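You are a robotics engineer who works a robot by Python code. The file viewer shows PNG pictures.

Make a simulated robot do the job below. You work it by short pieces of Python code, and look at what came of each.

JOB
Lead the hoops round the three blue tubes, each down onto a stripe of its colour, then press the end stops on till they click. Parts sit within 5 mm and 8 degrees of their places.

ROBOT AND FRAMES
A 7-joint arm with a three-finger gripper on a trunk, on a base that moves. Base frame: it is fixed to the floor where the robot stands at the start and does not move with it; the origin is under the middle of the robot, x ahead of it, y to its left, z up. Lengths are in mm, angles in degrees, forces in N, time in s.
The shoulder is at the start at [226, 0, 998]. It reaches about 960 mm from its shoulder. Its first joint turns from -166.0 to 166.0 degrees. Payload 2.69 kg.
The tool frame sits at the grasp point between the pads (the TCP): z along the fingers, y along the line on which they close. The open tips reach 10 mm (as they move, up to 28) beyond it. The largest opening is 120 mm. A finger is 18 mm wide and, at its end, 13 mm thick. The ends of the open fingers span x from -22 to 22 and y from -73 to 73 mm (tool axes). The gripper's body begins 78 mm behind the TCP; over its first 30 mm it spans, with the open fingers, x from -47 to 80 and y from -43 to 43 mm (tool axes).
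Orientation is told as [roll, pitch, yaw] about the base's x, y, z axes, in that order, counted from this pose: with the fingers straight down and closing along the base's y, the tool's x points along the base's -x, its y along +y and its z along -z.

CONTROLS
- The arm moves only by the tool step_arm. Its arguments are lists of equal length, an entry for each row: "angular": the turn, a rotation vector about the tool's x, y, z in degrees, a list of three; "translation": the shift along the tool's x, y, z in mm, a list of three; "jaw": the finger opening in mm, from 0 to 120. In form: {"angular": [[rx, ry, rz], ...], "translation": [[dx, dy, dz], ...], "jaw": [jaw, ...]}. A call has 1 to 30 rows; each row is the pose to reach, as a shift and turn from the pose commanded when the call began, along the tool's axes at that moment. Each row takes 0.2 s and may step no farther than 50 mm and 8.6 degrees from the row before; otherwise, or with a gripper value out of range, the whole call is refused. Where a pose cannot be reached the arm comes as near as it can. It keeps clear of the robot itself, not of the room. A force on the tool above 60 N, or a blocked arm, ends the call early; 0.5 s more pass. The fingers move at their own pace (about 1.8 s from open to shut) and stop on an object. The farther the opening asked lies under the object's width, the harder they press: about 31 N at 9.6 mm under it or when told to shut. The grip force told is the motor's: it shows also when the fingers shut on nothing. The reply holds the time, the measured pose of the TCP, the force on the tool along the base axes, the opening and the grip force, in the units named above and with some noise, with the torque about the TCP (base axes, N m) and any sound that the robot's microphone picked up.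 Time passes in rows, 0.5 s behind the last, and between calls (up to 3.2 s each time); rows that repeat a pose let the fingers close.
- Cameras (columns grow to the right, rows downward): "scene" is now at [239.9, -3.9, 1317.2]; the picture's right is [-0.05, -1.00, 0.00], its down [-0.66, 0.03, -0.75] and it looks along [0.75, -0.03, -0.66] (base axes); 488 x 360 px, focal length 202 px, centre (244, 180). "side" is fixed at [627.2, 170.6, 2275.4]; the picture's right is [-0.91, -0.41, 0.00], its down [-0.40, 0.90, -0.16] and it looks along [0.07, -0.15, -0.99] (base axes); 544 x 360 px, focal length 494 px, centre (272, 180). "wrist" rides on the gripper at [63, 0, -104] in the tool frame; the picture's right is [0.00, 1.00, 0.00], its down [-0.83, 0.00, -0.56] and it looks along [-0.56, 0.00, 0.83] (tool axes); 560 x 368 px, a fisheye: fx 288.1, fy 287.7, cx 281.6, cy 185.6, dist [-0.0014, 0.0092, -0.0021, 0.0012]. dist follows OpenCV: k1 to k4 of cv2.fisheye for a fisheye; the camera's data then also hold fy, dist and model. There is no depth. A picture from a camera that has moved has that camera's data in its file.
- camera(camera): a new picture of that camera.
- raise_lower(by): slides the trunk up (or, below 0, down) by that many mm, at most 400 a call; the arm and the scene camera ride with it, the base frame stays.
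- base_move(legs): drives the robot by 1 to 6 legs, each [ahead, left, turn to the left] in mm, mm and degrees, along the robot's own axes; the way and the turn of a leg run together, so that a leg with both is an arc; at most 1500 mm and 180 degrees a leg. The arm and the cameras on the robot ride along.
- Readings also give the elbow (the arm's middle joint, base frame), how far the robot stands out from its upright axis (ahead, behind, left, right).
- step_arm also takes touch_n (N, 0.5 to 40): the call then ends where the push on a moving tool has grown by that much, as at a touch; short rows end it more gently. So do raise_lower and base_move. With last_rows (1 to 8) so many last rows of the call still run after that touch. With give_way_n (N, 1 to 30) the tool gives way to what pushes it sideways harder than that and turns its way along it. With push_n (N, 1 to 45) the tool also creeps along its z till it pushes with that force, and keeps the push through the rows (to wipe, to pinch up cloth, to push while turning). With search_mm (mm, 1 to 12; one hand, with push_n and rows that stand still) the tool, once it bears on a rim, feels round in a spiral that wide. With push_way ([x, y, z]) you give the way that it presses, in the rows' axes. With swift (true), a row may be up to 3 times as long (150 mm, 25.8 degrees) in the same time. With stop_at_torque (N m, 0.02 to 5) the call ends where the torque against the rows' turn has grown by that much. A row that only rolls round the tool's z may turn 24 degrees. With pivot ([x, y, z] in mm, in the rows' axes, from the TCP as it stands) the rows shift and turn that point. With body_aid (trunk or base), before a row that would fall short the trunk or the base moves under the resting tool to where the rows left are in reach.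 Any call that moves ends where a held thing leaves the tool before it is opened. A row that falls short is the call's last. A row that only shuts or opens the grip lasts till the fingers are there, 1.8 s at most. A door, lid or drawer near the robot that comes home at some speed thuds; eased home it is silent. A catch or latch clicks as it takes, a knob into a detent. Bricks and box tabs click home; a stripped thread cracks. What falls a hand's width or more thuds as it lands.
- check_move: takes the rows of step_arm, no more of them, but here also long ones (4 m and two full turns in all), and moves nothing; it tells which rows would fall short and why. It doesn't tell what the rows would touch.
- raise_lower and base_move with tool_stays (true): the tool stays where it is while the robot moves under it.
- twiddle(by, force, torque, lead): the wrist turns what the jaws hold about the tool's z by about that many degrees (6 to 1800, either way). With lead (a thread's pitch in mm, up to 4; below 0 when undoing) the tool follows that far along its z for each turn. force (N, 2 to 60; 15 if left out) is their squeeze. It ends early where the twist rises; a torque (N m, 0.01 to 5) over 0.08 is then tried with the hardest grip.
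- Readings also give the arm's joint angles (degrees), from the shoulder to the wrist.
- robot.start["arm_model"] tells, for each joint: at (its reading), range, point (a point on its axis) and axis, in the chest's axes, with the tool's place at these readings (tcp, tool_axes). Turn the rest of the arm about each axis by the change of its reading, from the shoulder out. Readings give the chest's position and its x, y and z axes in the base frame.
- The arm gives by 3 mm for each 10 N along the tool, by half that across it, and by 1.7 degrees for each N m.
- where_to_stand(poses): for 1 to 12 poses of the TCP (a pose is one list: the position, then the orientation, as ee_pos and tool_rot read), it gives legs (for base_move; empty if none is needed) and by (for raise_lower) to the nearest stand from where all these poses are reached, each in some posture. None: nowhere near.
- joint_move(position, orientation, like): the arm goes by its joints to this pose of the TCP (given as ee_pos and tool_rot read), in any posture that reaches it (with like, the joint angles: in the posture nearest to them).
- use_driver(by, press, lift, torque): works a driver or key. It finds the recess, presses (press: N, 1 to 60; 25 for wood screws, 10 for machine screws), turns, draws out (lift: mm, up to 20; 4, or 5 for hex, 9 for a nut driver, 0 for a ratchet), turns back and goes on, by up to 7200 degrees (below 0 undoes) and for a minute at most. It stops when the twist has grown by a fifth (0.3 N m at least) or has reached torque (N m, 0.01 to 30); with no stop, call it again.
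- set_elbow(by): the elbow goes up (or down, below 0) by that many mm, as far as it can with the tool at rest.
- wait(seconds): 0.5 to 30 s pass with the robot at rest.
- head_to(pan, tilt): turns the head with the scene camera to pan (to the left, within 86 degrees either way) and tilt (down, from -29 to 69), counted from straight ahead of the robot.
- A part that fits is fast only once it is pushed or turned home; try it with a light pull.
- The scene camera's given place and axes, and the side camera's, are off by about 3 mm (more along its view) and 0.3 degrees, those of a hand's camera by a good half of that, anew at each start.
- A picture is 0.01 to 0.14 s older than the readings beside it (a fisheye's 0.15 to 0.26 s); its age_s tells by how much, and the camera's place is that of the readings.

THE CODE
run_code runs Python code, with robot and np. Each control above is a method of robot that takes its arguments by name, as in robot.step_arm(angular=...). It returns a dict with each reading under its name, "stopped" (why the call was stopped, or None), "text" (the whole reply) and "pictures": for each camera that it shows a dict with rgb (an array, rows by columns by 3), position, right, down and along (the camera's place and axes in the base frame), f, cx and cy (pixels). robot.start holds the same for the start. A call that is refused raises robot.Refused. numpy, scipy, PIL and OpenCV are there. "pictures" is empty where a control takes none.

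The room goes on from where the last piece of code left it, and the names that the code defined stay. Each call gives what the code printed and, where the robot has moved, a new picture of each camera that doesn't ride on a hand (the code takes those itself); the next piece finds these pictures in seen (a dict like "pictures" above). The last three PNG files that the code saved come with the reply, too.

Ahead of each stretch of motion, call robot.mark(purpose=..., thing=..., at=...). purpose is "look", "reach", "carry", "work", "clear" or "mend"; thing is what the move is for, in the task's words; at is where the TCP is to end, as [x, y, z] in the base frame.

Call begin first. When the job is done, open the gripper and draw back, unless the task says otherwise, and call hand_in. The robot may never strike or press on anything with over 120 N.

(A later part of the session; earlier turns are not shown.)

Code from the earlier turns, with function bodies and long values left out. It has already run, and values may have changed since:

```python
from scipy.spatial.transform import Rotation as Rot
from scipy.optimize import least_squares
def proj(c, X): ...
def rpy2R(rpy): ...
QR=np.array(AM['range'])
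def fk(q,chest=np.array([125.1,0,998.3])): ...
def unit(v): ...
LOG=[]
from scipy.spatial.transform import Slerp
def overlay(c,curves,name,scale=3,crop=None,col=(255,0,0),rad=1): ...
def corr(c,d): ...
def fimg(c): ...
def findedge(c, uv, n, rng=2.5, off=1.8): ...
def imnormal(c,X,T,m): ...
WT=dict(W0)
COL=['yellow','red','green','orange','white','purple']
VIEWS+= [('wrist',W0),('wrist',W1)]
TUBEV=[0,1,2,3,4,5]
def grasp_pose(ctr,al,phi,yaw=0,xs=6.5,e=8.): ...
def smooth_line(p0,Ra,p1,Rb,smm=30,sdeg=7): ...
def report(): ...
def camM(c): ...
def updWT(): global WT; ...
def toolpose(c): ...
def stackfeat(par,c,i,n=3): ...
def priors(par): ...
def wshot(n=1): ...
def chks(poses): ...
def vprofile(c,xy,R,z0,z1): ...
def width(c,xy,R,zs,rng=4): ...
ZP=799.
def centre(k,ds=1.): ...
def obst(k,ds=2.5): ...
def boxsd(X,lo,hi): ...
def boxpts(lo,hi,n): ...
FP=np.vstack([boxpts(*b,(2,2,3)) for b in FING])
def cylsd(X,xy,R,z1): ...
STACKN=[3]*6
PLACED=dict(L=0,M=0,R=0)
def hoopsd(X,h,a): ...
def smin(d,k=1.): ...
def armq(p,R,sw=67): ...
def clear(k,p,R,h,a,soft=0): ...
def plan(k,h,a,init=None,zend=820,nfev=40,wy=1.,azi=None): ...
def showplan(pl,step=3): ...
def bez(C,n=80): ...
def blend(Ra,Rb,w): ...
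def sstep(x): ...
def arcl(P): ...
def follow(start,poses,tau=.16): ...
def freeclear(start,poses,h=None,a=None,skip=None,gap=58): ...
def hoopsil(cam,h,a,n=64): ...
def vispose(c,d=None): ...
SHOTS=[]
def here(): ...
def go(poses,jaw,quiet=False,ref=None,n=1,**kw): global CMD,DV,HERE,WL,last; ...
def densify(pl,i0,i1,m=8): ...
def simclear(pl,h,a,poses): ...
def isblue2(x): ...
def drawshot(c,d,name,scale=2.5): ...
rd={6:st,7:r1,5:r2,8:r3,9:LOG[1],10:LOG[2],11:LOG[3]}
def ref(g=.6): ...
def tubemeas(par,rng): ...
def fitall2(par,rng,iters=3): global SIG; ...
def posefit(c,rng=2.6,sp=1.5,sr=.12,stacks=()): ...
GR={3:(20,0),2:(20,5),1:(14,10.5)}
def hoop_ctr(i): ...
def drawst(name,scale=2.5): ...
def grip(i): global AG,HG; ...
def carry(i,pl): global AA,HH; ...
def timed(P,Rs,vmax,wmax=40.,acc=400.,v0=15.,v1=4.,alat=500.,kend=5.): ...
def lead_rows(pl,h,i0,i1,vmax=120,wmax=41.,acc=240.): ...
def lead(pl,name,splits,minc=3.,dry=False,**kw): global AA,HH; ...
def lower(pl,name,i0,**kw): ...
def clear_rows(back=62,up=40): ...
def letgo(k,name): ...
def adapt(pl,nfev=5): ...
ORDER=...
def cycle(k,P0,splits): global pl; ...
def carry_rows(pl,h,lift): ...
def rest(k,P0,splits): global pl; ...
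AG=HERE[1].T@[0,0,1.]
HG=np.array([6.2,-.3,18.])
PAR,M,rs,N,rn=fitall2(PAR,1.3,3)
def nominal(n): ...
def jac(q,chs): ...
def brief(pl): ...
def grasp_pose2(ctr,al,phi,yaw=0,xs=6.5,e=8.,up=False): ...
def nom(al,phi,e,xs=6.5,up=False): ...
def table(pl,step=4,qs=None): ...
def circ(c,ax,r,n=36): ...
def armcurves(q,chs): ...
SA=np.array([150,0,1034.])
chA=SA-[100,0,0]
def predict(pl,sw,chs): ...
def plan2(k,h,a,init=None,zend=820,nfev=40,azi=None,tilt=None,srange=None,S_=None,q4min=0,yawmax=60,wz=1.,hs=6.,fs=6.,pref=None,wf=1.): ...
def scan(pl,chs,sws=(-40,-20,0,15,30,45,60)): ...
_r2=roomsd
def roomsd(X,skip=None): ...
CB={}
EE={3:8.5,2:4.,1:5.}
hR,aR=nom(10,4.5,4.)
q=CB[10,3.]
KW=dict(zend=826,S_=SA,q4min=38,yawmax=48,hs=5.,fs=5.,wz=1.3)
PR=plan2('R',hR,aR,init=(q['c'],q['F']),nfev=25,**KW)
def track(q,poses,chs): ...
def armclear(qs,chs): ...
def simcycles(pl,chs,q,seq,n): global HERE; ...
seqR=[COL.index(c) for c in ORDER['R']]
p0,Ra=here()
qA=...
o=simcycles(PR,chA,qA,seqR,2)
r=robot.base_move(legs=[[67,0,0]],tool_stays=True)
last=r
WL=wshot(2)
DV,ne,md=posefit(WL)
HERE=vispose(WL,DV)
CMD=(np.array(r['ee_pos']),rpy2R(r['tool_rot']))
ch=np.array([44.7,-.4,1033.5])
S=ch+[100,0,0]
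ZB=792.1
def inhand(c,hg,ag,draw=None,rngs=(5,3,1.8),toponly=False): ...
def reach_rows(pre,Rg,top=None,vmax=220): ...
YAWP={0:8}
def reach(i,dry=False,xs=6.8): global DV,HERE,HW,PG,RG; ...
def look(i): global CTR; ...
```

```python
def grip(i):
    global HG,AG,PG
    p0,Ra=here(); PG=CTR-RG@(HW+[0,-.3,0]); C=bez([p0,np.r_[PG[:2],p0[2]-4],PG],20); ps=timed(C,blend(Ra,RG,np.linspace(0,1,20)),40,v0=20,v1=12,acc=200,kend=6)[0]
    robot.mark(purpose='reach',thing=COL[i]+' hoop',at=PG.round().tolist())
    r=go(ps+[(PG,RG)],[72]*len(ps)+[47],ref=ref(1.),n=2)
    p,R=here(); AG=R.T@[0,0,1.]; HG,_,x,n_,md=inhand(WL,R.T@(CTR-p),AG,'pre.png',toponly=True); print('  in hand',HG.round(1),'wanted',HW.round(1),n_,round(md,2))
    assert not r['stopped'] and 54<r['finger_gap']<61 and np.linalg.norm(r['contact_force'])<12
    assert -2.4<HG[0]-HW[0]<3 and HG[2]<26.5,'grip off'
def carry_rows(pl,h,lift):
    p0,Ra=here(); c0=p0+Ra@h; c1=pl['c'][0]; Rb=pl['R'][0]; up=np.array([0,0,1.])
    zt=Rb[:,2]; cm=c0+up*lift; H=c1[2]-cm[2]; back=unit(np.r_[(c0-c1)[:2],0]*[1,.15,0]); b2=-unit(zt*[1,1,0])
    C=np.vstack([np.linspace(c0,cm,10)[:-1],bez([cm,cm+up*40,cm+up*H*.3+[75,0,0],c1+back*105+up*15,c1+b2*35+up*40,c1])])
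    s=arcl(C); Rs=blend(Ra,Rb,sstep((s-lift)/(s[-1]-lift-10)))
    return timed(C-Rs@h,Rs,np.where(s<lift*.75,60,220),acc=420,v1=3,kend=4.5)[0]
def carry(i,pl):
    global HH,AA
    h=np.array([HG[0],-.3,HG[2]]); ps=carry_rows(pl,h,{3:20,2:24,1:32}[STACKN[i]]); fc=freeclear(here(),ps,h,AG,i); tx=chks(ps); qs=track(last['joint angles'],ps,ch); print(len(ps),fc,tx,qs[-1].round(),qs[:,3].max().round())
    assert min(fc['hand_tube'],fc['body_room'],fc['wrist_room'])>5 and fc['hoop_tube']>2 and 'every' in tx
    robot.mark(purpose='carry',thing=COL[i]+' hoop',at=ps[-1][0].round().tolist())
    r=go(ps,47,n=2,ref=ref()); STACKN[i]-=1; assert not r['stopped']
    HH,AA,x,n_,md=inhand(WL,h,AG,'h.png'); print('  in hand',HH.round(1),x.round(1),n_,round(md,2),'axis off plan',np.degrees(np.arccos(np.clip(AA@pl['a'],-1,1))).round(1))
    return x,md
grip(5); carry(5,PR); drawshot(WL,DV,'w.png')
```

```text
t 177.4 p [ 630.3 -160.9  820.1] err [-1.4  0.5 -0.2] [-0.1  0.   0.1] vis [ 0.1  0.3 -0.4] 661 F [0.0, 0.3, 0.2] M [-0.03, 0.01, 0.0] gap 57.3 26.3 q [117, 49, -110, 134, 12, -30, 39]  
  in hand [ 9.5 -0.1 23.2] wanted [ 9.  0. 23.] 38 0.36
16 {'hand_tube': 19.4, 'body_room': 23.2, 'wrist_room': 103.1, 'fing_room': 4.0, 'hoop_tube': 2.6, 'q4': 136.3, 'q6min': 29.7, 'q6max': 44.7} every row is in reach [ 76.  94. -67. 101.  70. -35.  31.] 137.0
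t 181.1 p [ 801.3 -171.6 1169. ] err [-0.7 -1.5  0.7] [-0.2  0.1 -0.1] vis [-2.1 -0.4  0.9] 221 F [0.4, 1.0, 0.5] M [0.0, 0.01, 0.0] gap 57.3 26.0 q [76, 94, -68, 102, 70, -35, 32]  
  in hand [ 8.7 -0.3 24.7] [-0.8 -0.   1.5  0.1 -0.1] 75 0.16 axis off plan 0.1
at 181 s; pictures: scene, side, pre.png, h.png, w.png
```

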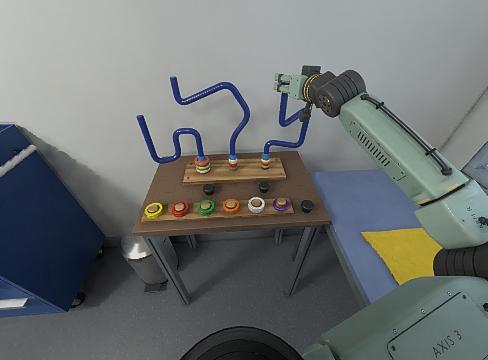

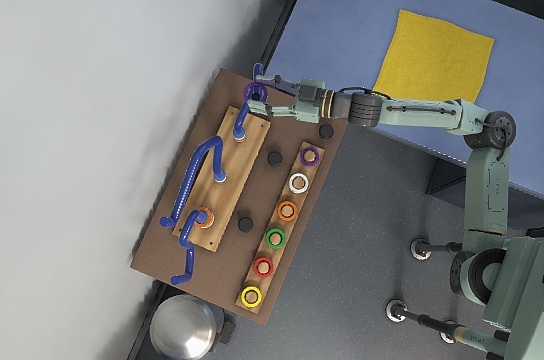

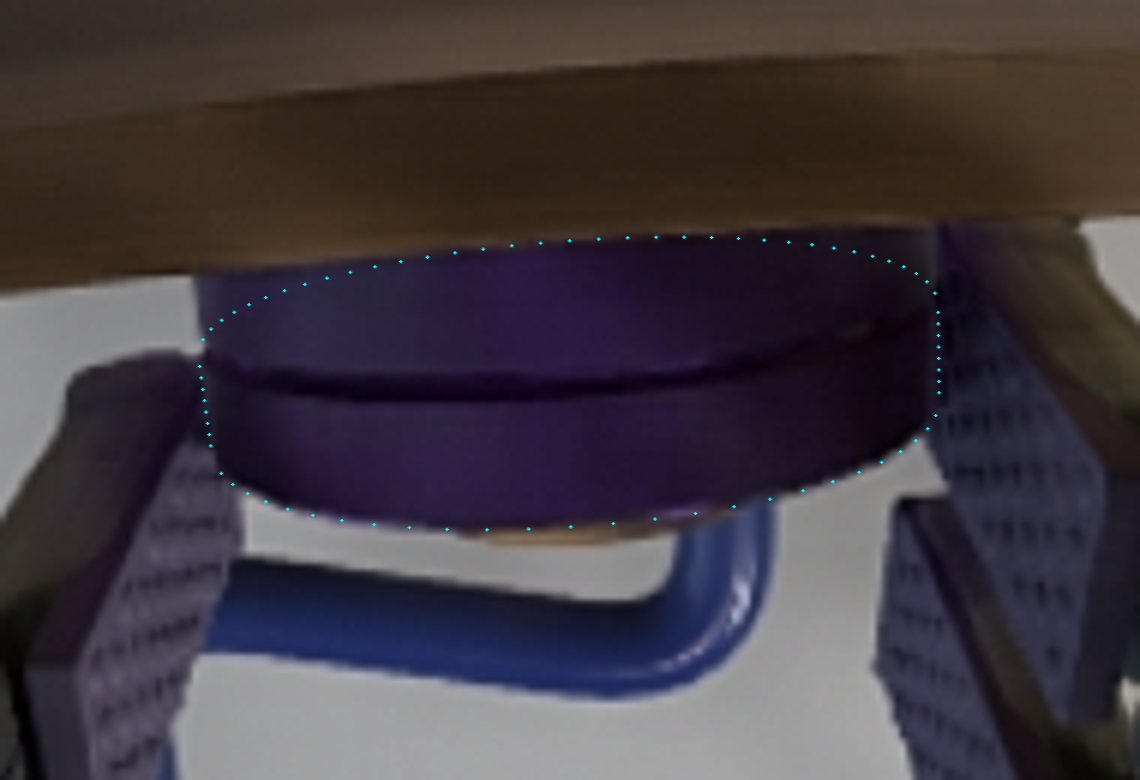

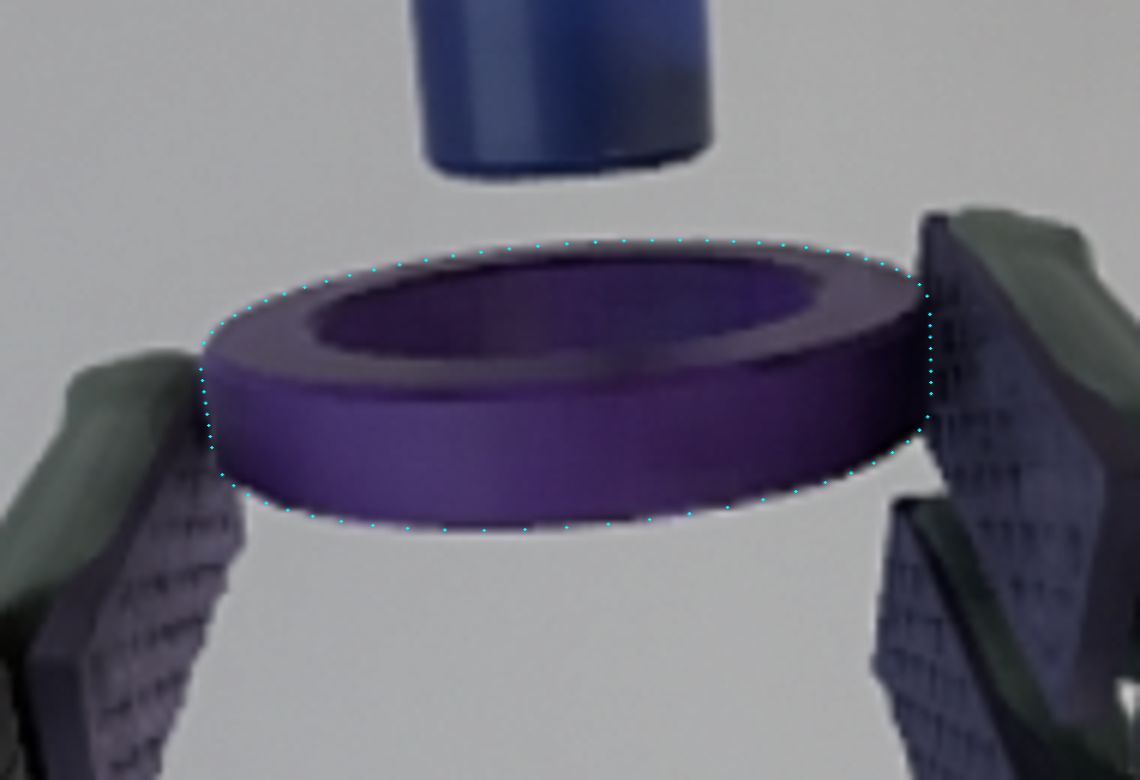

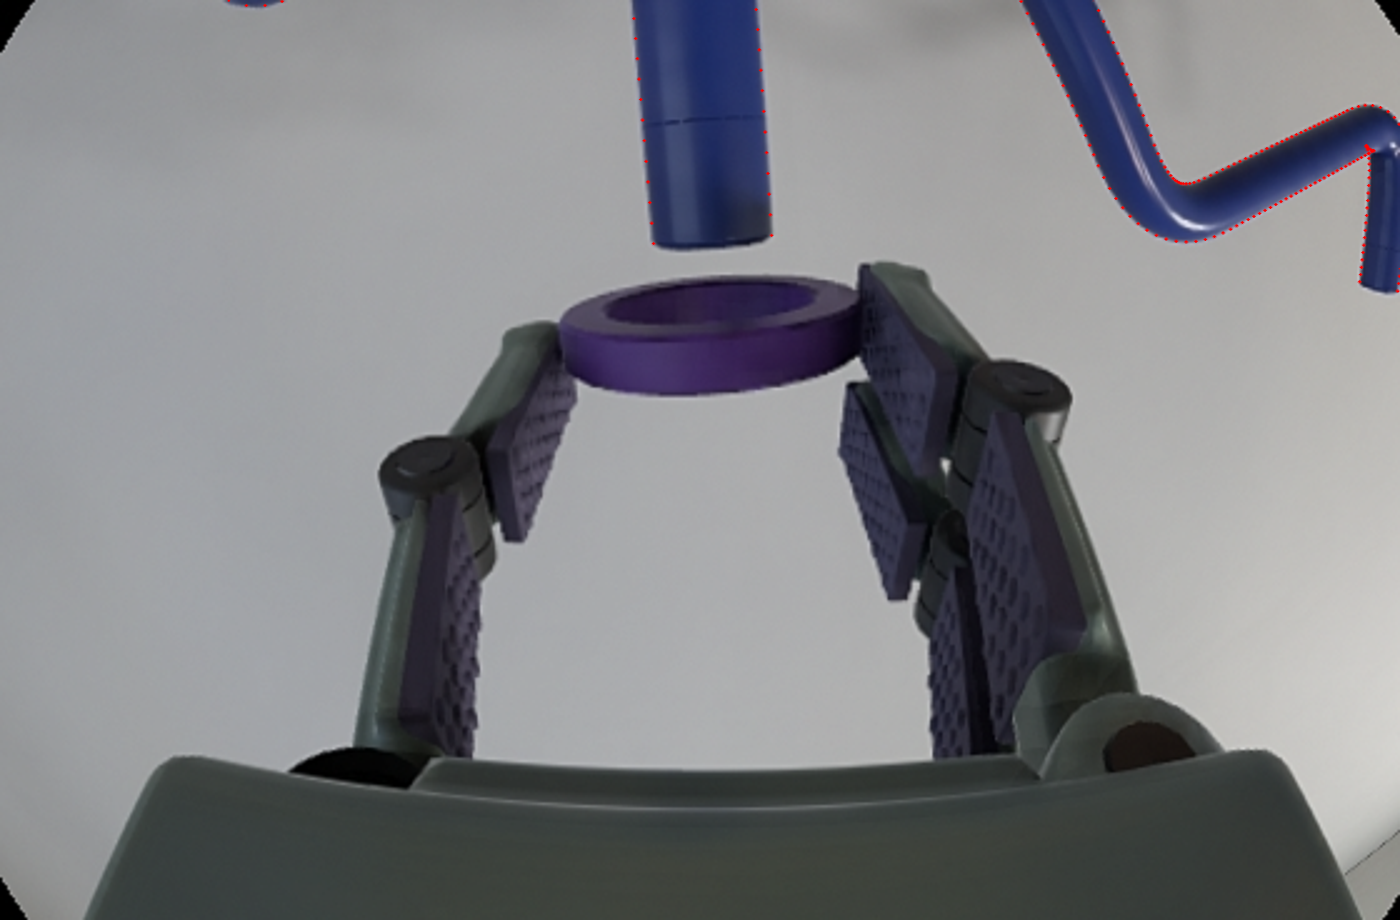

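```python
KW['S_']=S; KW['q4min']=36
KWS={'R':KW}
def adapt(pl,nfev=10):
    if np.linalg.norm(HH-pl['h'])>.8 or AA@pl['a']<np.cos(np.radians(1.5)):
        return plan2(pl['k'],HH,AA,init=(pl['c'],pl['F']),nfev=nfev,**KWS[pl['k']])
    return pl
from scipy.ndimage import maximum_filter1d
def lead_rows2(pl,h,i0,i1,q0,vmax=120,wmax=41.,qv=42.,eps=.55,ease=True):
    m=6; C,Rs,u=densify(pl,i0,i1,m); P=C-Rs@h; Rr=Rot.from_matrix(Rs)
    qs=track(q0,list(zip(P,Rs)),ch); err=track.err
    dp=np.linalg.norm(np.diff(P,axis=0),axis=1); dc=np.linalg.norm(np.diff(C,axis=0),axis=1); da=np.degrees((Rr[1:]*Rr[:-1].inv()).magnitude()); dq=np.abs(np.diff(qs,axis=0))
    dt=np.max([dp/vmax,da/wmax,dq[:,:4].max(1)/qv,dq[:,4:].max(1)/60],0)
    s=np.cumsum(dc); dt=np.maximum(dt,dc/(5+5.5*(s[-1]-s+dc/2)))
    # slow where the room is small
    cl=clear(pl['k'],P[1::3],Rs[1::3],h,pl['a'])[:,:2].min(1); cl=np.interp(np.arange(len(dt)),np.arange(len(cl))*3,cl)
    dt=np.maximum(dt,dc/np.interp(cl,[3,4.5,6,8],[16,28,60,130]))
    v=np.maximum(dc,1e-3)/dt; acc=220.; v[0]=min(v[0],30)
    for i in range(1,len(v)): v[i]=min(v[i],np.sqrt(v[i-1]**2+2*acc*dc[i]))
    for i in range(len(v)-2,-1,-1): v[i]=min(v[i],np.sqrt(v[i+1]**2+2*acc*dc[i]))
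    t=np.r_[0,np.cumsum(np.maximum(dc,1e-3)/v)]; n=int(np.ceil(t[-1]/.2)); tt=np.linspace(0,t[-1],n+1)[1:]; tt[-1]=t[-1]; sl=Slerp(t,Rr)
    ps=[(np.array([np.interp(x,t,P[:,j]) for j in range(3)]),sl(x).as_matrix()) for x in tt]
    # lag in joint space
    ts=np.arange(0,n*.2+.6,.02); qc=np.stack([np.interp(ts*t[-1]/(n*.2),t,qs[:,j]) for j in range(7)],1); qf=qs[0].copy(); g=1-np.exp(-.02/.14); o=[]
    for k_,x in enumerate(qc):
        qf=qf+(x-qf)*g
        if k_%3==0: o.append(fk(qf,ch)[:2])
    cs=clear(pl['k'],np.array([a for a,b in o]),np.array([b for a,b in o]),h,pl['a']).min(0)
    return ps,qs,cs,err
pl=adapt(PR,20); print(brief(pl)); q=last['joint angles']
qs=track(q,list(zip(pl['c']-pl['R']@HH,pl['R'])),ch); table(pl,3,qs)
for sp_ in ((0,29,50,76,93),(0,29,55,93),(0,50,93)):
    q=last['joint angles']
    for i0,i1 in zip(sp_[:-1],sp_[1:]):
        ps,qs,cs,err=lead_rows2(pl,HH,i0,i1,q); q=qs[-1]; print(i0,i1,len(ps),cs.round(1),round(err,2),armclear(qs[::6],ch).min().round())
```

```text
cost 8298 it 19 min [ 2.8  3.1 20.3 25.6 12.2] yaw 2..48 down -21..37 rot 470
0 [ 823 -165 1155] yaw   11 dn   10 W [ 573 -215 1207] [ 11.2  19.4  44.7 289.2 336.9] [ 76  94 -68 102  69 -35  33]
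3 [ 823 -165 1125] yaw   10 dn    9 W [ 572 -212 1175] [  8.9  17.   39.6 258.3 304.9] [ 77  91 -69 104  62 -34  37]
6 [ 823 -165 1094] yaw    9 dn    8 W [ 570 -206 1139] [  8.8  16.3  36.9 226.  270.1] [ 77  86 -71 107  53 -34  40]
9 [ 823 -165 1064] yaw    7 dn    5 W [ 567 -196 1098] [  8.2  17.   39.8 188.6 229.4] [ 77  80 -73 110  40 -34  41]
12 [ 823 -167 1043] yaw    4 dn    0 W [ 564 -183 1053] [  6.7  10.7  38.1 151.7 186.2] [ 78  75 -77 113  22 -33  35]
15 [ 825 -171 1035] yaw    3 dn   -7 W [ 566 -177 1011] [  5.4   6.8  38.1 132.9 145.1] [ 78  69 -79 113   2 -29  28]
18 [ 827 -175 1032] yaw    3 dn  -15 W [ 573 -180  972] [  4.9   5.5  39.2 110.  106.6] [ 77  60 -77 110 -14 -23  24]
21 [ 828 -179 1030] yaw    6 dn  -20 W [ 583 -198  943] [ 5.   5.1 38.7 97.2 80. ] [ 76  53 -74 106 -26 -11  20]
24 [ 831 -188 1029] yaw   12 dn  -18 W [ 587 -231  949] [  5.3   4.6  37.9 107.5  79.3] [ 78  58 -76 102 -30  -4  16]
27 [ 839 -206 1037] yaw   14 dn   -6 W [ 586 -260 1009] [  7.5  10.1  34.6 153.7 138.2] [ 81  83 -88 101 -28  -6  14]
30 [ 850 -231 1050] yaw   14 dn   11 W [ 600 -287 1096] [  7.7  10.7  37.1 213.8 224.5] [ 79 109 -98  94 -17   3  21]
33 [ 857 -248 1056] yaw   20 dn   27 W [ 636 -320 1175] [  6.6   5.8  40.4 263.9 303.5] [  71  122 -110   78   -7   27   36]
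36 [ 860 -256 1055] yaw   33 dn   37 W [ 682 -362 1213] [  5.4   4.9  39.  294.3 343.9] [  59  121 -118   55   -5   54   49]
39 [ 862 -260 1053] yaw   43 dn   34 W [ 701 -398 1204] [  5.1   5.   38.6 283.6 346.7] [  52  114 -119   37   -2   70   54]
42 [ 863 -264 1050] yaw   46 dn   23 W [ 694 -431 1157] [  4.8   4.5  39.3 251.4 316.2] [  54  108 -114   34    5   72   55]
45 [ 864 -269 1041] yaw   48 dn    8 W [ 690 -457 1085] [  4.3   4.   41.1 205.3 244.4] [  54   99 -109   30   13   74   60]
48 [ 868 -270 1017] yaw   46 dn    2 W [ 686 -456 1033] [  6.4   5.7  39.1 165.8 192.3] [  57   96 -108   35   18   70   70]
51 [ 870 -269  987] yaw   43 dn    2 W [ 681 -447 1005] [  8.3  17.7  39.9 139.7 164. ] [  59   95 -110   42   20   63   79]
54 [ 872 -269  957] yaw   40 dn    1 W [ 674 -438  968] [  8.4  14.8  38.7 107.3 127.5] [  61   92 -110   46   22   58   80]
57 [ 873 -269  931] yaw   38 dn   -4 W [ 669 -429  921] [ 8.  10.7 38.8 69.6 80. ] [  62   88 -108   48   26   56   81]
60 [ 874 -265  920] yaw   34 dn  -11 W [ 663 -412  878] [ 7.5  5.8 39.7 37.3 36.8] [  64   83 -105   51   31   54   84]
63 [ 873 -260  915] yaw   29 dn  -14 W [ 654 -388  858] [ 5.4  4.8 39.3 26.8 17.1] [  67   79 -103   58   36   47   84]
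66 [ 873 -255  912] yaw   24 dn  -14 W [ 643 -362  856] [ 3.9  4.2 38.2 27.4 15. ] [  70   78 -100   67   40   38   82]
69 [ 874 -242  909] yaw   18 dn  -10 W [ 631 -327  866] [ 2.8  3.1 33.  39.1 12.2] [ 73  76 -99  76  49  25  89]
72 [ 874 -220  910] yaw   13 dn   -4 W [ 623 -286  891] [ 6.5  7.7 27.7 47.3 19.1] [ 76  72 -92  86  62   8  97]
75 [ 873 -191  916] yaw   12 dn   -3 W [ 620 -252  904] [ 8.6 17.6 34.5 57.8 30.7] [ 74  58 -78  91  63  -9  97]
78 [ 873 -163  922] yaw   11 dn   -1 W [ 619 -222  917] [ 8.4 15.9 37.6 64.9 44.5] [ 71  52 -71  95  51 -18  98]
81 [ 872 -149  922] yaw   11 dn    1 W [ 619 -208  927] [ 7.8 12.4 34.1 59.8 56.7] [ 71  55 -73  97  43 -19  92]
84 [ 872 -141  919] yaw   11 dn    2 W [ 619 -199  934] [ 7.1  7.4 30.7 55.1 60.8] [ 71  59 -77  98  36 -20  85]
87 [ 872 -136  914] yaw   11 dn    4 W [ 619 -193  937] [ 6.8  5.1 28.9 43.3 62.1] [ 72  62 -80  99  31 -20  79]
90 [ 872 -132  905] yaw   13 dn    6 W [ 621 -193  937] [ 7.   4.9 26.2 32.  62.4] [ 72  68 -85  99  28 -17  73]
93 [ 872 -130  887] yaw   16 dn    9 W [ 627 -202  935] [ 8.1  9.9 20.3 25.6 61.5] [ 72  78 -94  97  25 -11  65]
96 [ 872 -129  857] yaw   20 dn   13 W [ 635 -214  923] [ 2.  11.  28.6  8.9 50.7] [  70   84 -101   93   24   -5   62]
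99 [ 872 -129  826] yaw   21 dn   17 W [ 642 -217  911] [ 1.5 11.  28.   9.  39. ] [  68   88 -106   91   27   -2   63]
0 29 21 [  2.2   3.7  32.2 100.6  76.1] 0.0 38.0
29 50 21 [  3.5   3.5  33.7 148.5 173.7] 0.0 207.0
50 76 22 [ 2.5  2.9 27.5 26.9 12.2] 0.0 24.0
76 93 14 [ 6.8  4.8 20.3 25.6 34.9] 0.0 45.0
0 29 21 [  2.2   3.7  32.2 100.6  76.1] 0.0 38.0
29 55 23 [  3.3   3.5  33.7  94.1 112.1] 0.0 151.0
55 93 30 [ 2.5  2.9 20.3 25.6 12.2] 0.0 24.0
0 50 40 [  2.2   3.5  32.1 100.6  76.2] 0.0 38.0
50 93 33 [ 2.5  2.9 20.3 25.6 12.2] 0.0 24.0
at 181 s; pictures: none, as the robot has not moved
```

```python
def lead_rows2(pl,h,i0,i1,q0,vmax=120,wmax=41.,qv=34.,zv=22.):
    m=6; C,Rs,u=densify(pl,i0,i1,m); P=C-Rs@h; Rr=Rot.from_matrix(Rs)
    qs=track(q0,list(zip(P,Rs)),ch); err=track.err
    dp=np.linalg.norm(np.diff(P,axis=0),axis=1); dc=np.linalg.norm(np.diff(C,axis=0),axis=1); da=np.degrees((Rr[1:]*Rr[:-1].inv()).magnitude()); dq=np.abs(np.diff(qs,axis=0))
    dz=np.linalg.norm(np.diff(Rs[:,:,2],axis=0),axis=1)*57.3
    cl=clear(pl['k'],P[1::3],Rs[1::3],h,pl['a'])[:,:2].min(1); cl=np.interp(np.arange(len(dc)),np.arange(len(cl))*3,cl); fac=np.interp(cl,[5,7.5],[1,1.35])
    dt=np.max([dp/vmax,da/wmax,dq[:,:4].max(1)/qv/fac,dq[:,4:].max(1)/60,dz/zv/fac],0)
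    s=np.cumsum(dc); dt=np.maximum(dt,dc/(4+5*(s[-1]-s+dc/2)))
    dt=np.maximum(dt,dc/np.interp(cl,[3,4.5,6,8],[16,28,60,130]))
    v=np.maximum(dc,1e-3)/dt; acc=200.; v[0]=min(v[0],30)
    for i in range(1,len(v)): v[i]=min(v[i],np.sqrt(v[i-1]**2+2*acc*dc[i]))
    for i in range(len(v)-2,-1,-1): v[i]=min(v[i],np.sqrt(v[i+1]**2+2*acc*dc[i]))
    t=np.r_[0,np.cumsum(np.maximum(dc,1e-3)/v)]; n=int(np.ceil(t[-1]/.2)); tt=np.linspace(0,t[-1],n+1)[1:]; tt[-1]=t[-1]; sl=Slerp(t,Rr)
    ps=[(np.array([np.interp(x,t,P[:,j]) for j in range(3)]),sl(x).as_matrix()) for x in tt]
    ts=np.arange(0,n*.2+.6,.02); qc=np.stack([np.interp(ts*t[-1]/(n*.2),t,qs[:,j]) for j in range(7)],1); qf=qs[0].copy(); g=1-np.exp(-.02/.14); o=[]
    for k_,x in enumerate(qc):
        qf=qf+(x-qf)*g
        if k_%3==0: o.append(fk(qf,ch)[:2])
    cs=clear(pl['k'],np.array([a for a,b in o]),np.array([b for a,b in o]),h,pl['a']).min(0)
    return ps,qs,cs,err
def lead(pl,name,splits,minc=2.,g=.8,**kw):
    for i0,i1 in zip(splits[:-1],splits[1:]):
        ps,qs,cl,err=lead_rows2(pl,HH,i0,i1,last['joint angles']); tx=chks(ps) if len(ps)<=30 else ''; ac=armclear(qs[::6],ch).min()
        print('lead',i0,i1,len(ps),cl.round(1),tx,qs[-1].round().astype(int),round(ac))
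        assert len(ps)<=30 and cl.min()>minc and 'every' in tx and ac>8
        robot.mark(purpose='carry',thing=name+' hoop',at=ps[-1][0].round().tolist())
        r=go(ps,47,n=2,ref=ref(g),**kw)
        h2,a2,x,n_,md=inhand(WL,HH,AA,rngs=(3,1.8)); print('   slip',x.round(1),n_,round(md,2))
        assert not r['stopped'] and np.linalg.norm(r['contact_force'])<6 and np.abs(x[:3]).max()<2.2 and np.abs(x[3:]).max()<4
q=last['joint angles']; sp_=(0,28,54,76,93)
for i0,i1 in zip(sp_[:-1],sp_[1:]):
    ps,qs,cs,err=lead_rows2(pl,HH,i0,i1,q); q=qs[-1]; print(i0,i1,len(ps),cs.round(1))
lead(pl,'purple',(0,28),touch_n=6); drawshot(WL,DV,'w.png'); print(last['chest position'])
```

```text
0 28 21 [  2.9   3.8  33.1 100.1  76. ]
28 54 28 [  4.2   3.7  32.8 107.3 127.5]
54 76 21 [ 2.5  2.9 27.6 26.9 12.2]
76 93 14 [ 6.8  4.8 20.3 25.6 34.9]
lead 0 28 21 [  2.9   3.8  33.1 100.1  76. ] every row is in reach [ 81  92 -91 100 -24  -5  14] 38
t 189.4 p [ 818.7 -213.7 1037.4] err [ 1.9 -1.5 -1.3] [ 0.3 -0.1  0.5] vis [ 1.3 -3.8 -0.6] 368 F [0.3, -0.5, -0.3] M [0.01, 0.02, 0.01] gap 57.3 26.3 q [81, 92, -91, 100, -22, -5, 12]  
   slip [-0.   0.   0.1  0.1  0. ] 67 0.2
[46.1, 0.4, 1035.5]
at 189 s; pictures: scene, side, w.png
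```

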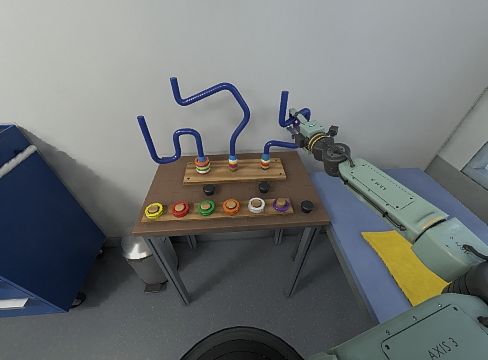

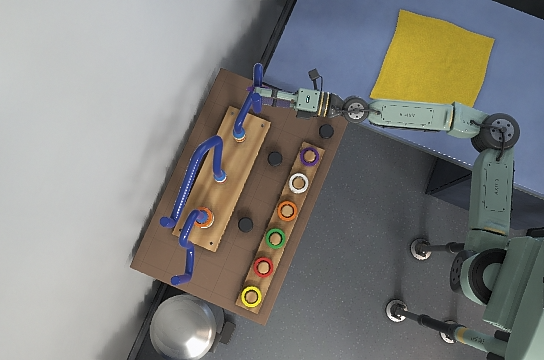

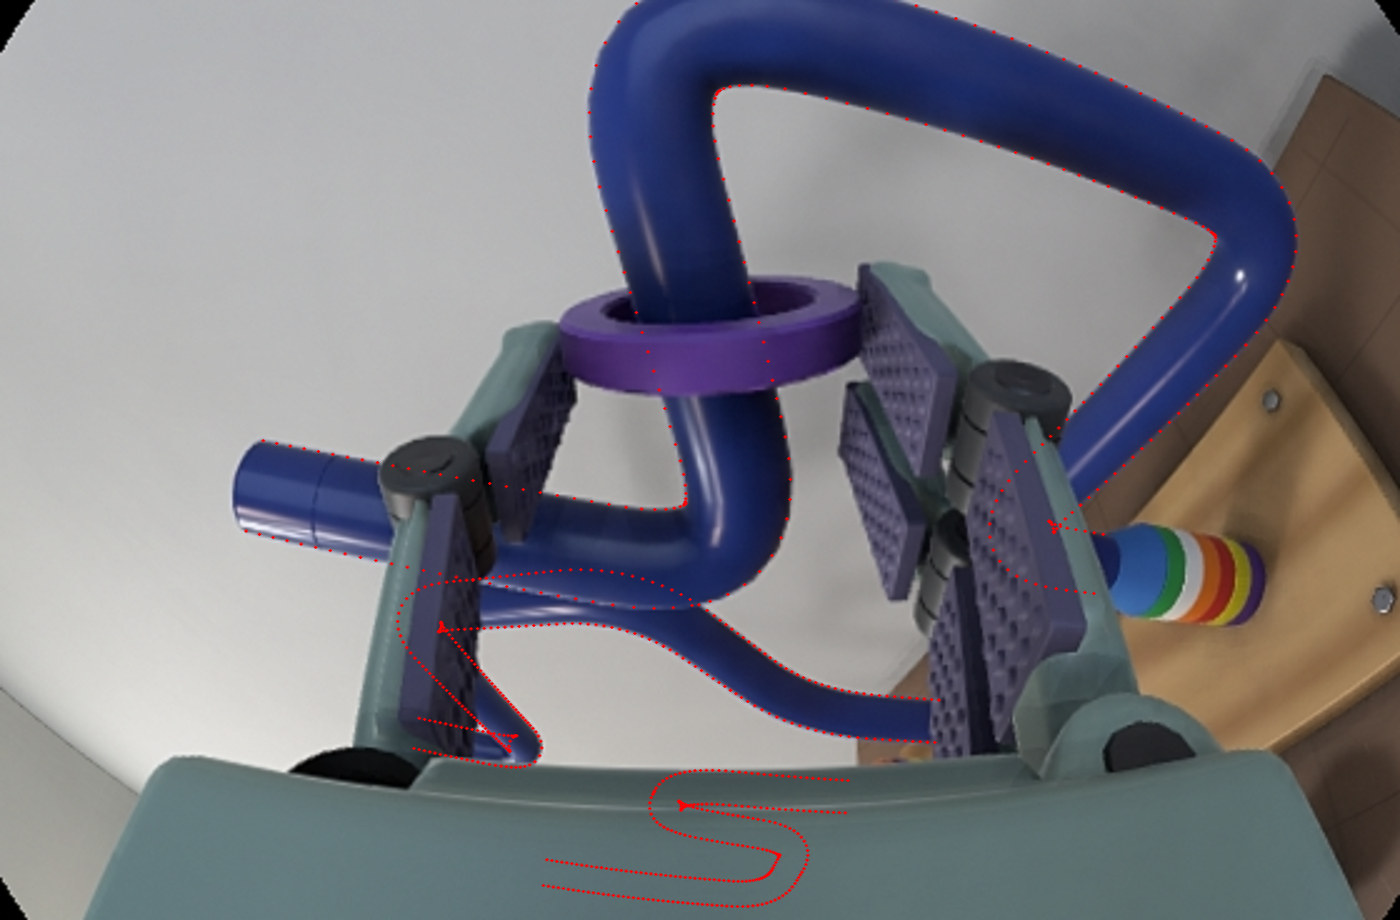

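```python
print(np.array(last['ee_pos'])-CMD[0],toolpose(WL)[0]-CMD[0],HERE[0]-CMD[0])
lead(pl,'purple',(28,54),touch_n=6,g=.7); drawshot(WL,DV,'w.png'); print(last['chest position'],np.array(last['ee_pos'])-CMD[0],toolpose(WL)[0]-CMD[0])
```

```text
[ 0.47  1.05 -1.04] [-0.32  1.44 -1.11] [ 1.9  -1.47 -1.3 ]
lead 28 54 28 [  4.2   3.7  32.8 107.3 127.5] every row is in reach [  61   93 -110   46   23   59   80] 166
t 198.7 p [ 852.2 -284.5  966.6] err [-1.1  1.   0.9] [-0.3 -0.2 -0.1] vis [-2.1 -1.3  0.3] 592 F [-0.4, -0.1, 0.5] M [0.0, -0.03, 0.02] gap 57.3 26.3 q [64, 79, -78, 49, -18, 56, 96]  
   slip [-0.2 -0.2  0.8  0.2 -0. ] 60 0.23
[45.7, 0.5, 1034.0] [-2.27  3.87  0.71] [-2.76  1.41  1.93]
at 199 s; pictures: scene, side, w.png
```

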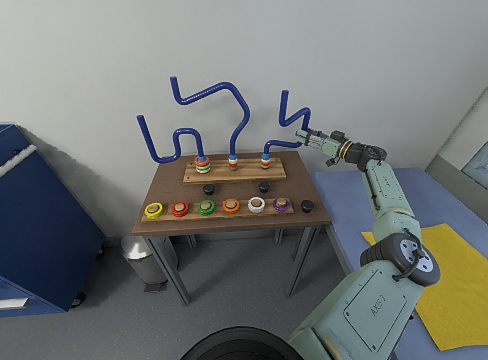

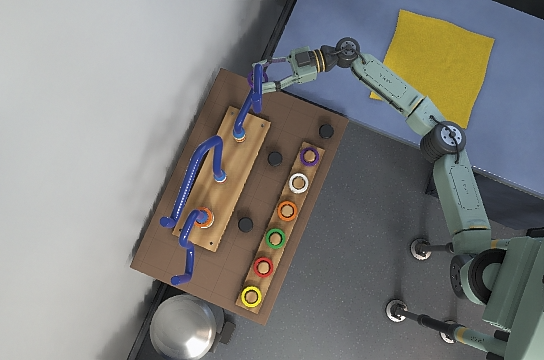

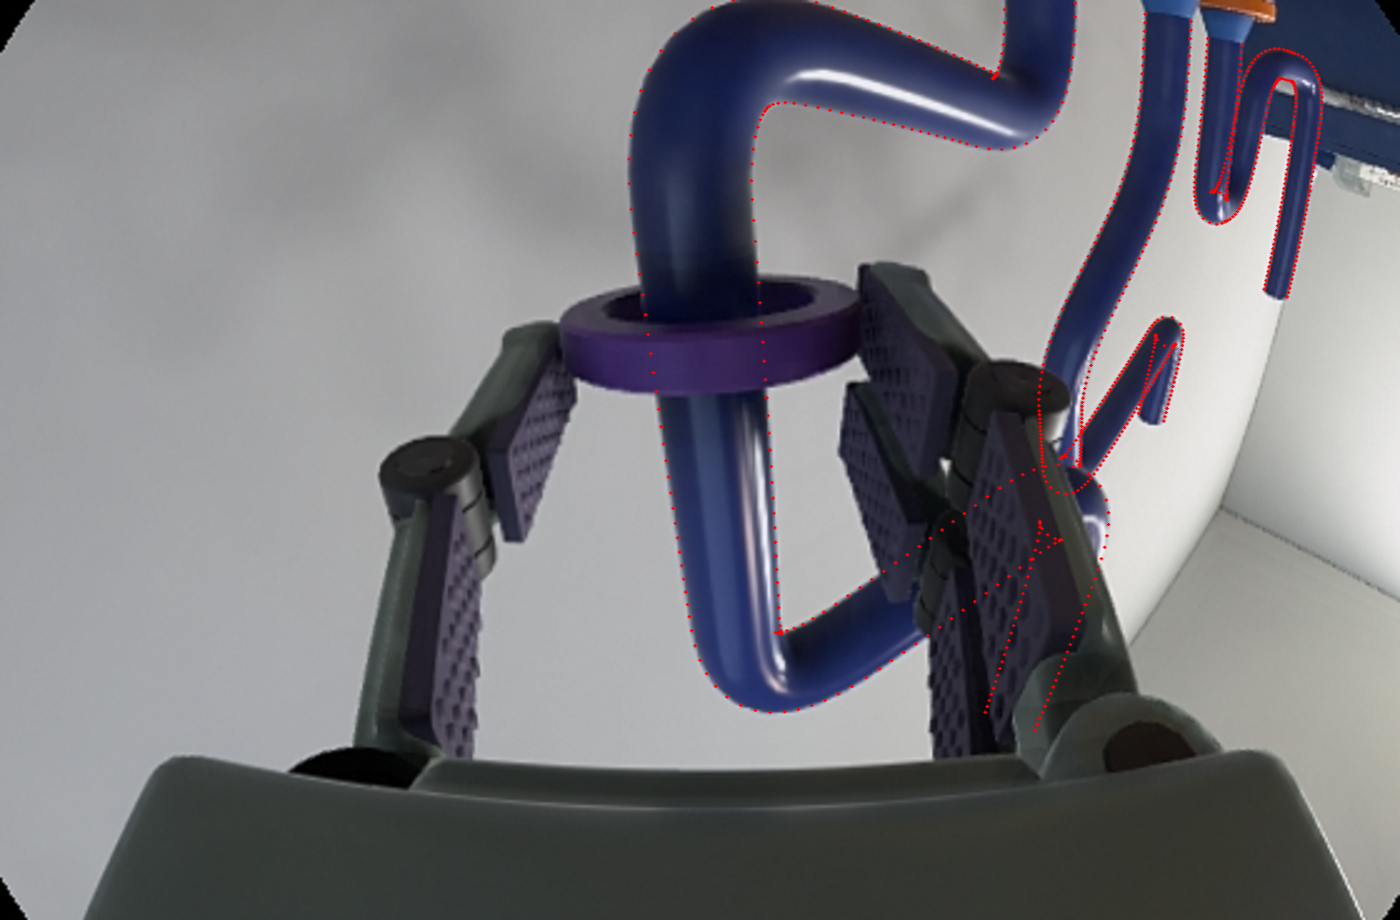

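```python
off=len(LOG)-len(SHOTS)
def addviews(js):
    for j in js:
        c,d,ne=SHOTS[j]; vi=len(VIEWS); VIEWS.append(('wrist',c)); TUBEV.append(vi); PAR['v%d'%vi]=d; rd[vi]=LOG[j-len(SHOTS)] if j>=0 else LOG[j]
addviews([-4,-3,-2,-1])
PARold=PAR; Hk=PAR['H'].copy(); PAR,M,rs,N,rn=fitall2(PAR,1.3,3); PAR['H']=Hk; del clear.O
for k in ('VL','VM','VR','cwrist'): print(k,np.round(PAR[k]-PARold[k],2).tolist())
for i in range(len(VIEWS)-4,len(VIEWS)): print(i,PAR['v%d'%i],vispose(VIEWS[i][1],PAR['v%d'%i])[0]-rd[i]['ee_pos'])
DV=PAR['v%d'%(len(VIEWS)-1)]; HERE=vispose(WL,DV); HH,AA,x,n_,md=inhand(WL,HH,AA); print(HH,x,HERE[0]-CMD[0])
pl=plan2('R',HH,AA,init=(pl['c'],pl['F']),nfev=12,**KW); print(brief(pl))
ps,qs,cs,err=lead_rows2(pl,HH,54,76,last['joint angles']); print(len(ps),cs); ac=armclear(qs[::12],ch); print(np.c_[qs[::12].round(),ac.round()])
```

```text
VL [[-0.76, -0.07, -0.01], [-0.76, -0.07, 0.09], [-0.94, -0.08, 0.09], [-0.87, 0.0, -0.02], [-0.97, 0.05, -0.01], [-0.98, 0.05, 0.0]]
VM [[-0.9, 0.08, -0.0], [-0.9, 0.08, -0.12], [-0.9, 0.21, -0.14], [-1.11, 0.38, -0.05], [-1.16, 0.24, 0.11], [-1.16, 0.24, -0.0]]
VR [[-1.36, 0.71, -0.0], [-1.36, 0.71, -0.2], [-1.59, 1.0, 0.03], [-1.48, 0.79, 0.17], [-1.36, 0.48, 0.2], [-1.36, 0.48, -0.0]]
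cwrist [0.06, 0.23, -0.48, 0.01, -0.02, -0.04]
28 [ 0.86  0.54 -0.33 -0.05  0.02 -0.1 ] [0.48 0.24 0.14]
29 [-1.17 -0.15  1.18  0.05  0.02 -0.06] [-0.28 -0.74 -1.59]
30 [ 0.89 -2.29 -0.13 -0.07 -0.13 -0.03] [ 0.75 -1.22 -0.31]
31 [-0.41 -1.17  0.6  -0.    0.28 -0.04] [ 0.24 -1.56  0.58]
[ 8.58 -0.47 24.99] [-0.09 -0.16  0.27  0.23 -0.08] [-2.03  2.31  1.29]
cost 8173 it 11 min [ 2.7  3.1 20.3 25.6 12.1] yaw 2..48 down -22..36 rot 469
20 [ 2.28  2.99 28.19 27.27 12.31]
[[ 63.  79. -78.  47. -17.  58.  95. 155.]
 [ 63.  75. -77.  49. -16.  55.  96. 129.]
 [ 64.  72. -76.  50. -13.  53.  98. 102.]
 [ 64.  68. -75.  52. -10.  50. 101.  73.]
 [ 66.  65. -74.  57.  -7.  45. 104.  50.]
 [ 68.  63. -75.  62.  -7.  39. 106.  39.]
 [ 70.  61. -76.  68.  -6.  32. 108.  31.]
 [ 72.  61. -79.  73.  -2.  24. 115.  27.]
 [ 75.  65. -84.  81.   5.  12. 129.  26.]
 [ 76.  66. -86.  87.  14.   3. 139.  31.]
 [ 76.  65. -85.  91.  19.  -2. 145.  39.]
 [ 75.  64. -84.  94.  20.  -7. 146.  48.]]
at 199 s; pictures: none, as the robot has not moved
```

```python
lead(pl,'purple',(54,76),touch_n=6,g=.95); drawshot(WL,DV,'w.png'); print(last['chest position'],np.array(last['ee_pos'])-CMD[0],toolpose(WL)[0]-CMD[0])
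```

```text
lead 54 76 20 [ 2.3  3.  28.2 27.3 12.3] every row is in reach [ 75  64 -84  94  20  -7 146] 24
t 204.9 p [ 849.2 -194.9  915.6] err [ 0.4 -1.1 -1.1] [0.2 0.  0.1] vis [-0.2  1.1  1.3] 237 F [0.6, 0.8, 0.1] M [0.02, 0.03, -0.01] gap 57.3 26.1 q [75, 64, -84, 94, 22, -7, 145]  
   slip [ 0.4  0.3 -0.9 -0.4  0.1] 62 0.2
[45.7, 0.5, 1034.0] [ 1.16 -0.88 -0.57] [-0.36  0.57 -1.34]
at 205 s; pictures: scene, side, w.png
```

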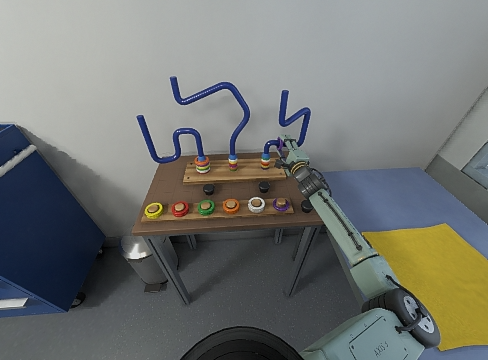

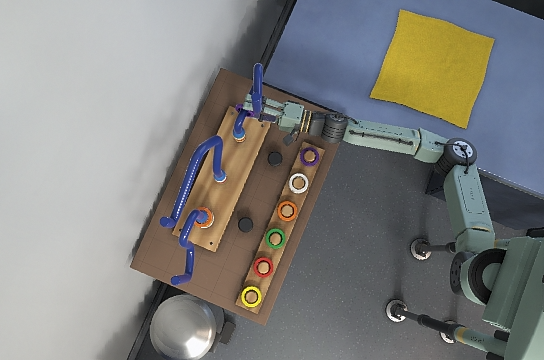

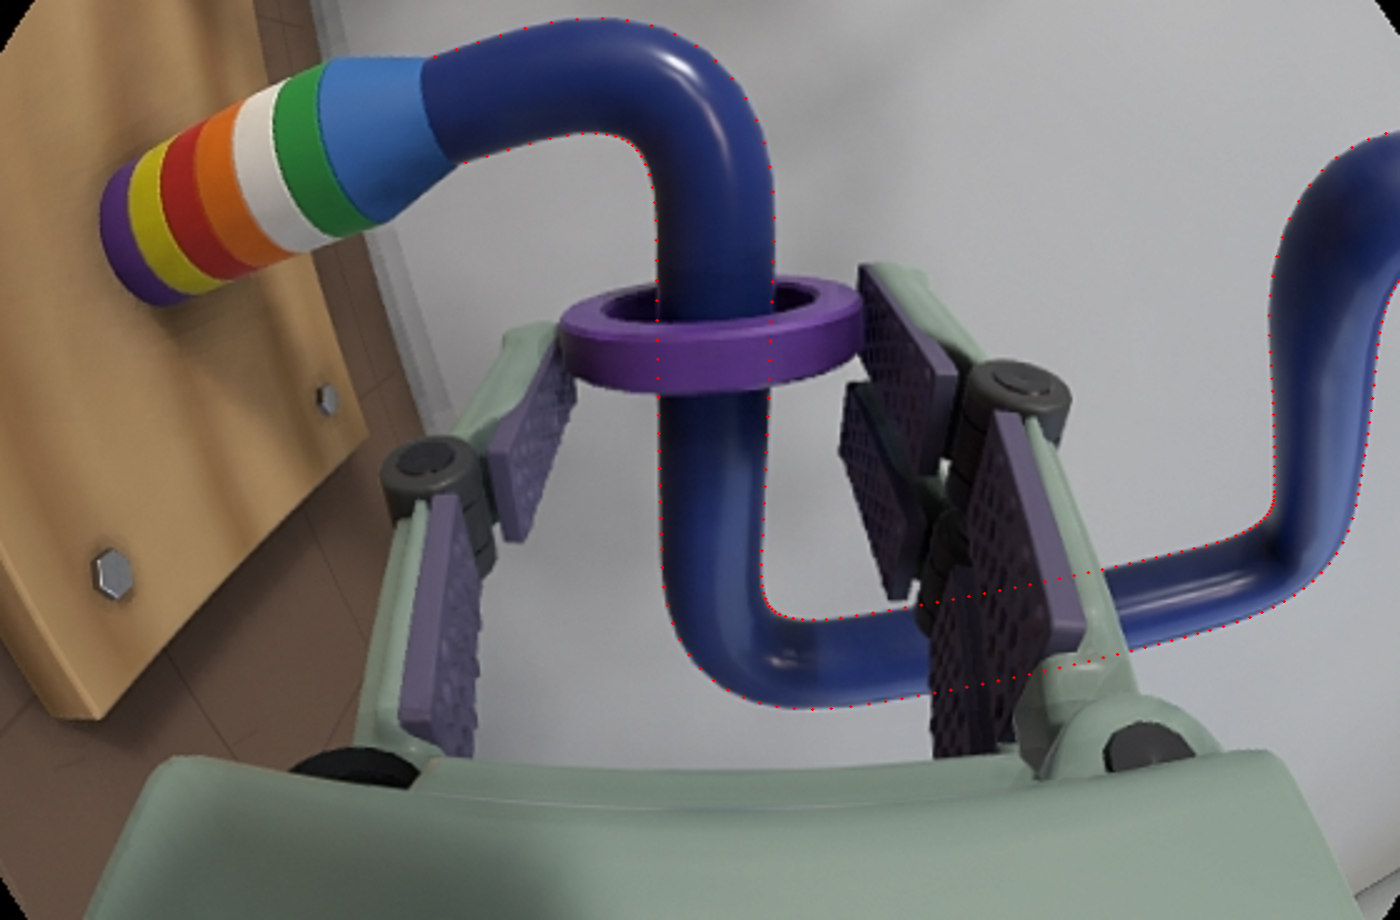

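```python
def lower(pl,name,i0,**kw):
    k=pl['k']; R=pl['R'][-1]; low=-(R@(FP-HH).T)[2].min(); zs=pl['c'][:,2]; z=max(ZP+10*PLACED[k]+max(low,5)+2.5,zs[-1])
    n=len(zs); i1=np.interp(-z,-zs[n-9:],np.arange(n-9,n))
    C,Rs,u=densify(pl,i0,max(i1,i0+.3)); C[:,:2]+=(PAR['V'+k][-1,:2]-C[:,:2])*sstep((C[0,2]-C[:,2])/12)[:,None]
    ps=timed(C-Rs@HH,Rs,55,wmax=22,acc=240,v0=25,v1=8,kend=6)[0]; cl=clear(k,*follow(here(),ps),HH,AA).min(0).round(1); tx=chks(ps); print('lower to',round(z,1),len(ps),cl,tx)
    assert cl[1:].min()>3 and 'every' in tx
    robot.mark(purpose='carry',thing=name+' hoop',at=ps[-1][0].round().tolist())
    r=go(ps,47,n=1,ref=ref(.85),**kw); c=HERE[0]+HERE[1]@HH; print('   hoop at',(c-np.r_[PAR['V'+k][-1,:2],z]).round(1))
    assert not r['stopped'] and np.linalg.norm(r['contact_force'])<25
def clear_rows(back=62,up=45):
    p0,Ra=here(); z=Ra[:,2]; zh=unit([z[0],z[1],0]); p1=p0-zh*back+[0,0,min(up,max(12,895-p0[2]))]
    C=bez([p0,p0-z*back*.4+[0,0,8],p1],30); return [(p0,Ra)]+timed(C,np.tile(Ra,(30,1,1)),160,acc=500,v0=30,v1=20,kend=8)[0]
lead(pl,'purple',(76,93),touch_n=6); lower(pl,'purple',93,touch_n=8); print(freeclear(here(),clear_rows(),gap=72)); letgo('R','purple')
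```

```text
lead 76 93 14 [ 6.7  4.9 20.3 25.6 35.6] every row is in reach [  71   86 -101   97  -12  -10  110] 48
t 208.8 p [ 847.5 -135.5  899.4] err [-1.   1.3  0. ] [ 0.5  0.1 -0. ] vis [-0.8 -0.2 -1.3] 298 F [-0.2, 0.4, 0.2] M [0.0, 0.01, 0.0] gap 57.3 26.5 q [71, 86, -101, 97, -10, -10, 108]  
   slip [-0.   0.   0.1 -0.1  0. ] 69 0.29
lower to 826.5 7 [ 1.5 10.8 20.9  7.2 39. ] every row is in reach
t 211.5 p [ 852.  -137.   843.9] err [ 1.5 -0.8  1.8] [-0.1  0.   0. ] vis [-1.1 -0.6 -0. ] 267 F [-0.5, -0.3, 0.4] M [0.02, 0.0, -0.01] gap 57.3 26.5 q [68, 90, -108, 91, -12, -2, 103]  
   hoop at [ 1.5 -0.9  1.8]
{'hand_tube': 16.9, 'body_room': 11.0, 'wrist_room': 41.0, 'fing_room': 16.5, 'q4': 102.2, 'q6min': 24.3, 'q6max': 29.3}
t 213.3 p [ 795.2 -157.6  885.8] err [ 1.   1.8 -3.1] [-0.3  0.2 -0.3] vis [-0.9 -2.8  1.7] 538 F [-0.9, -0.2, 1.3] M [0.02, 0.0, -0.01] gap 72.1 0.1 q [78, 97, -107, 103, -8, -3, 103]
at 213 s; pictures: scene, side, w.png
```

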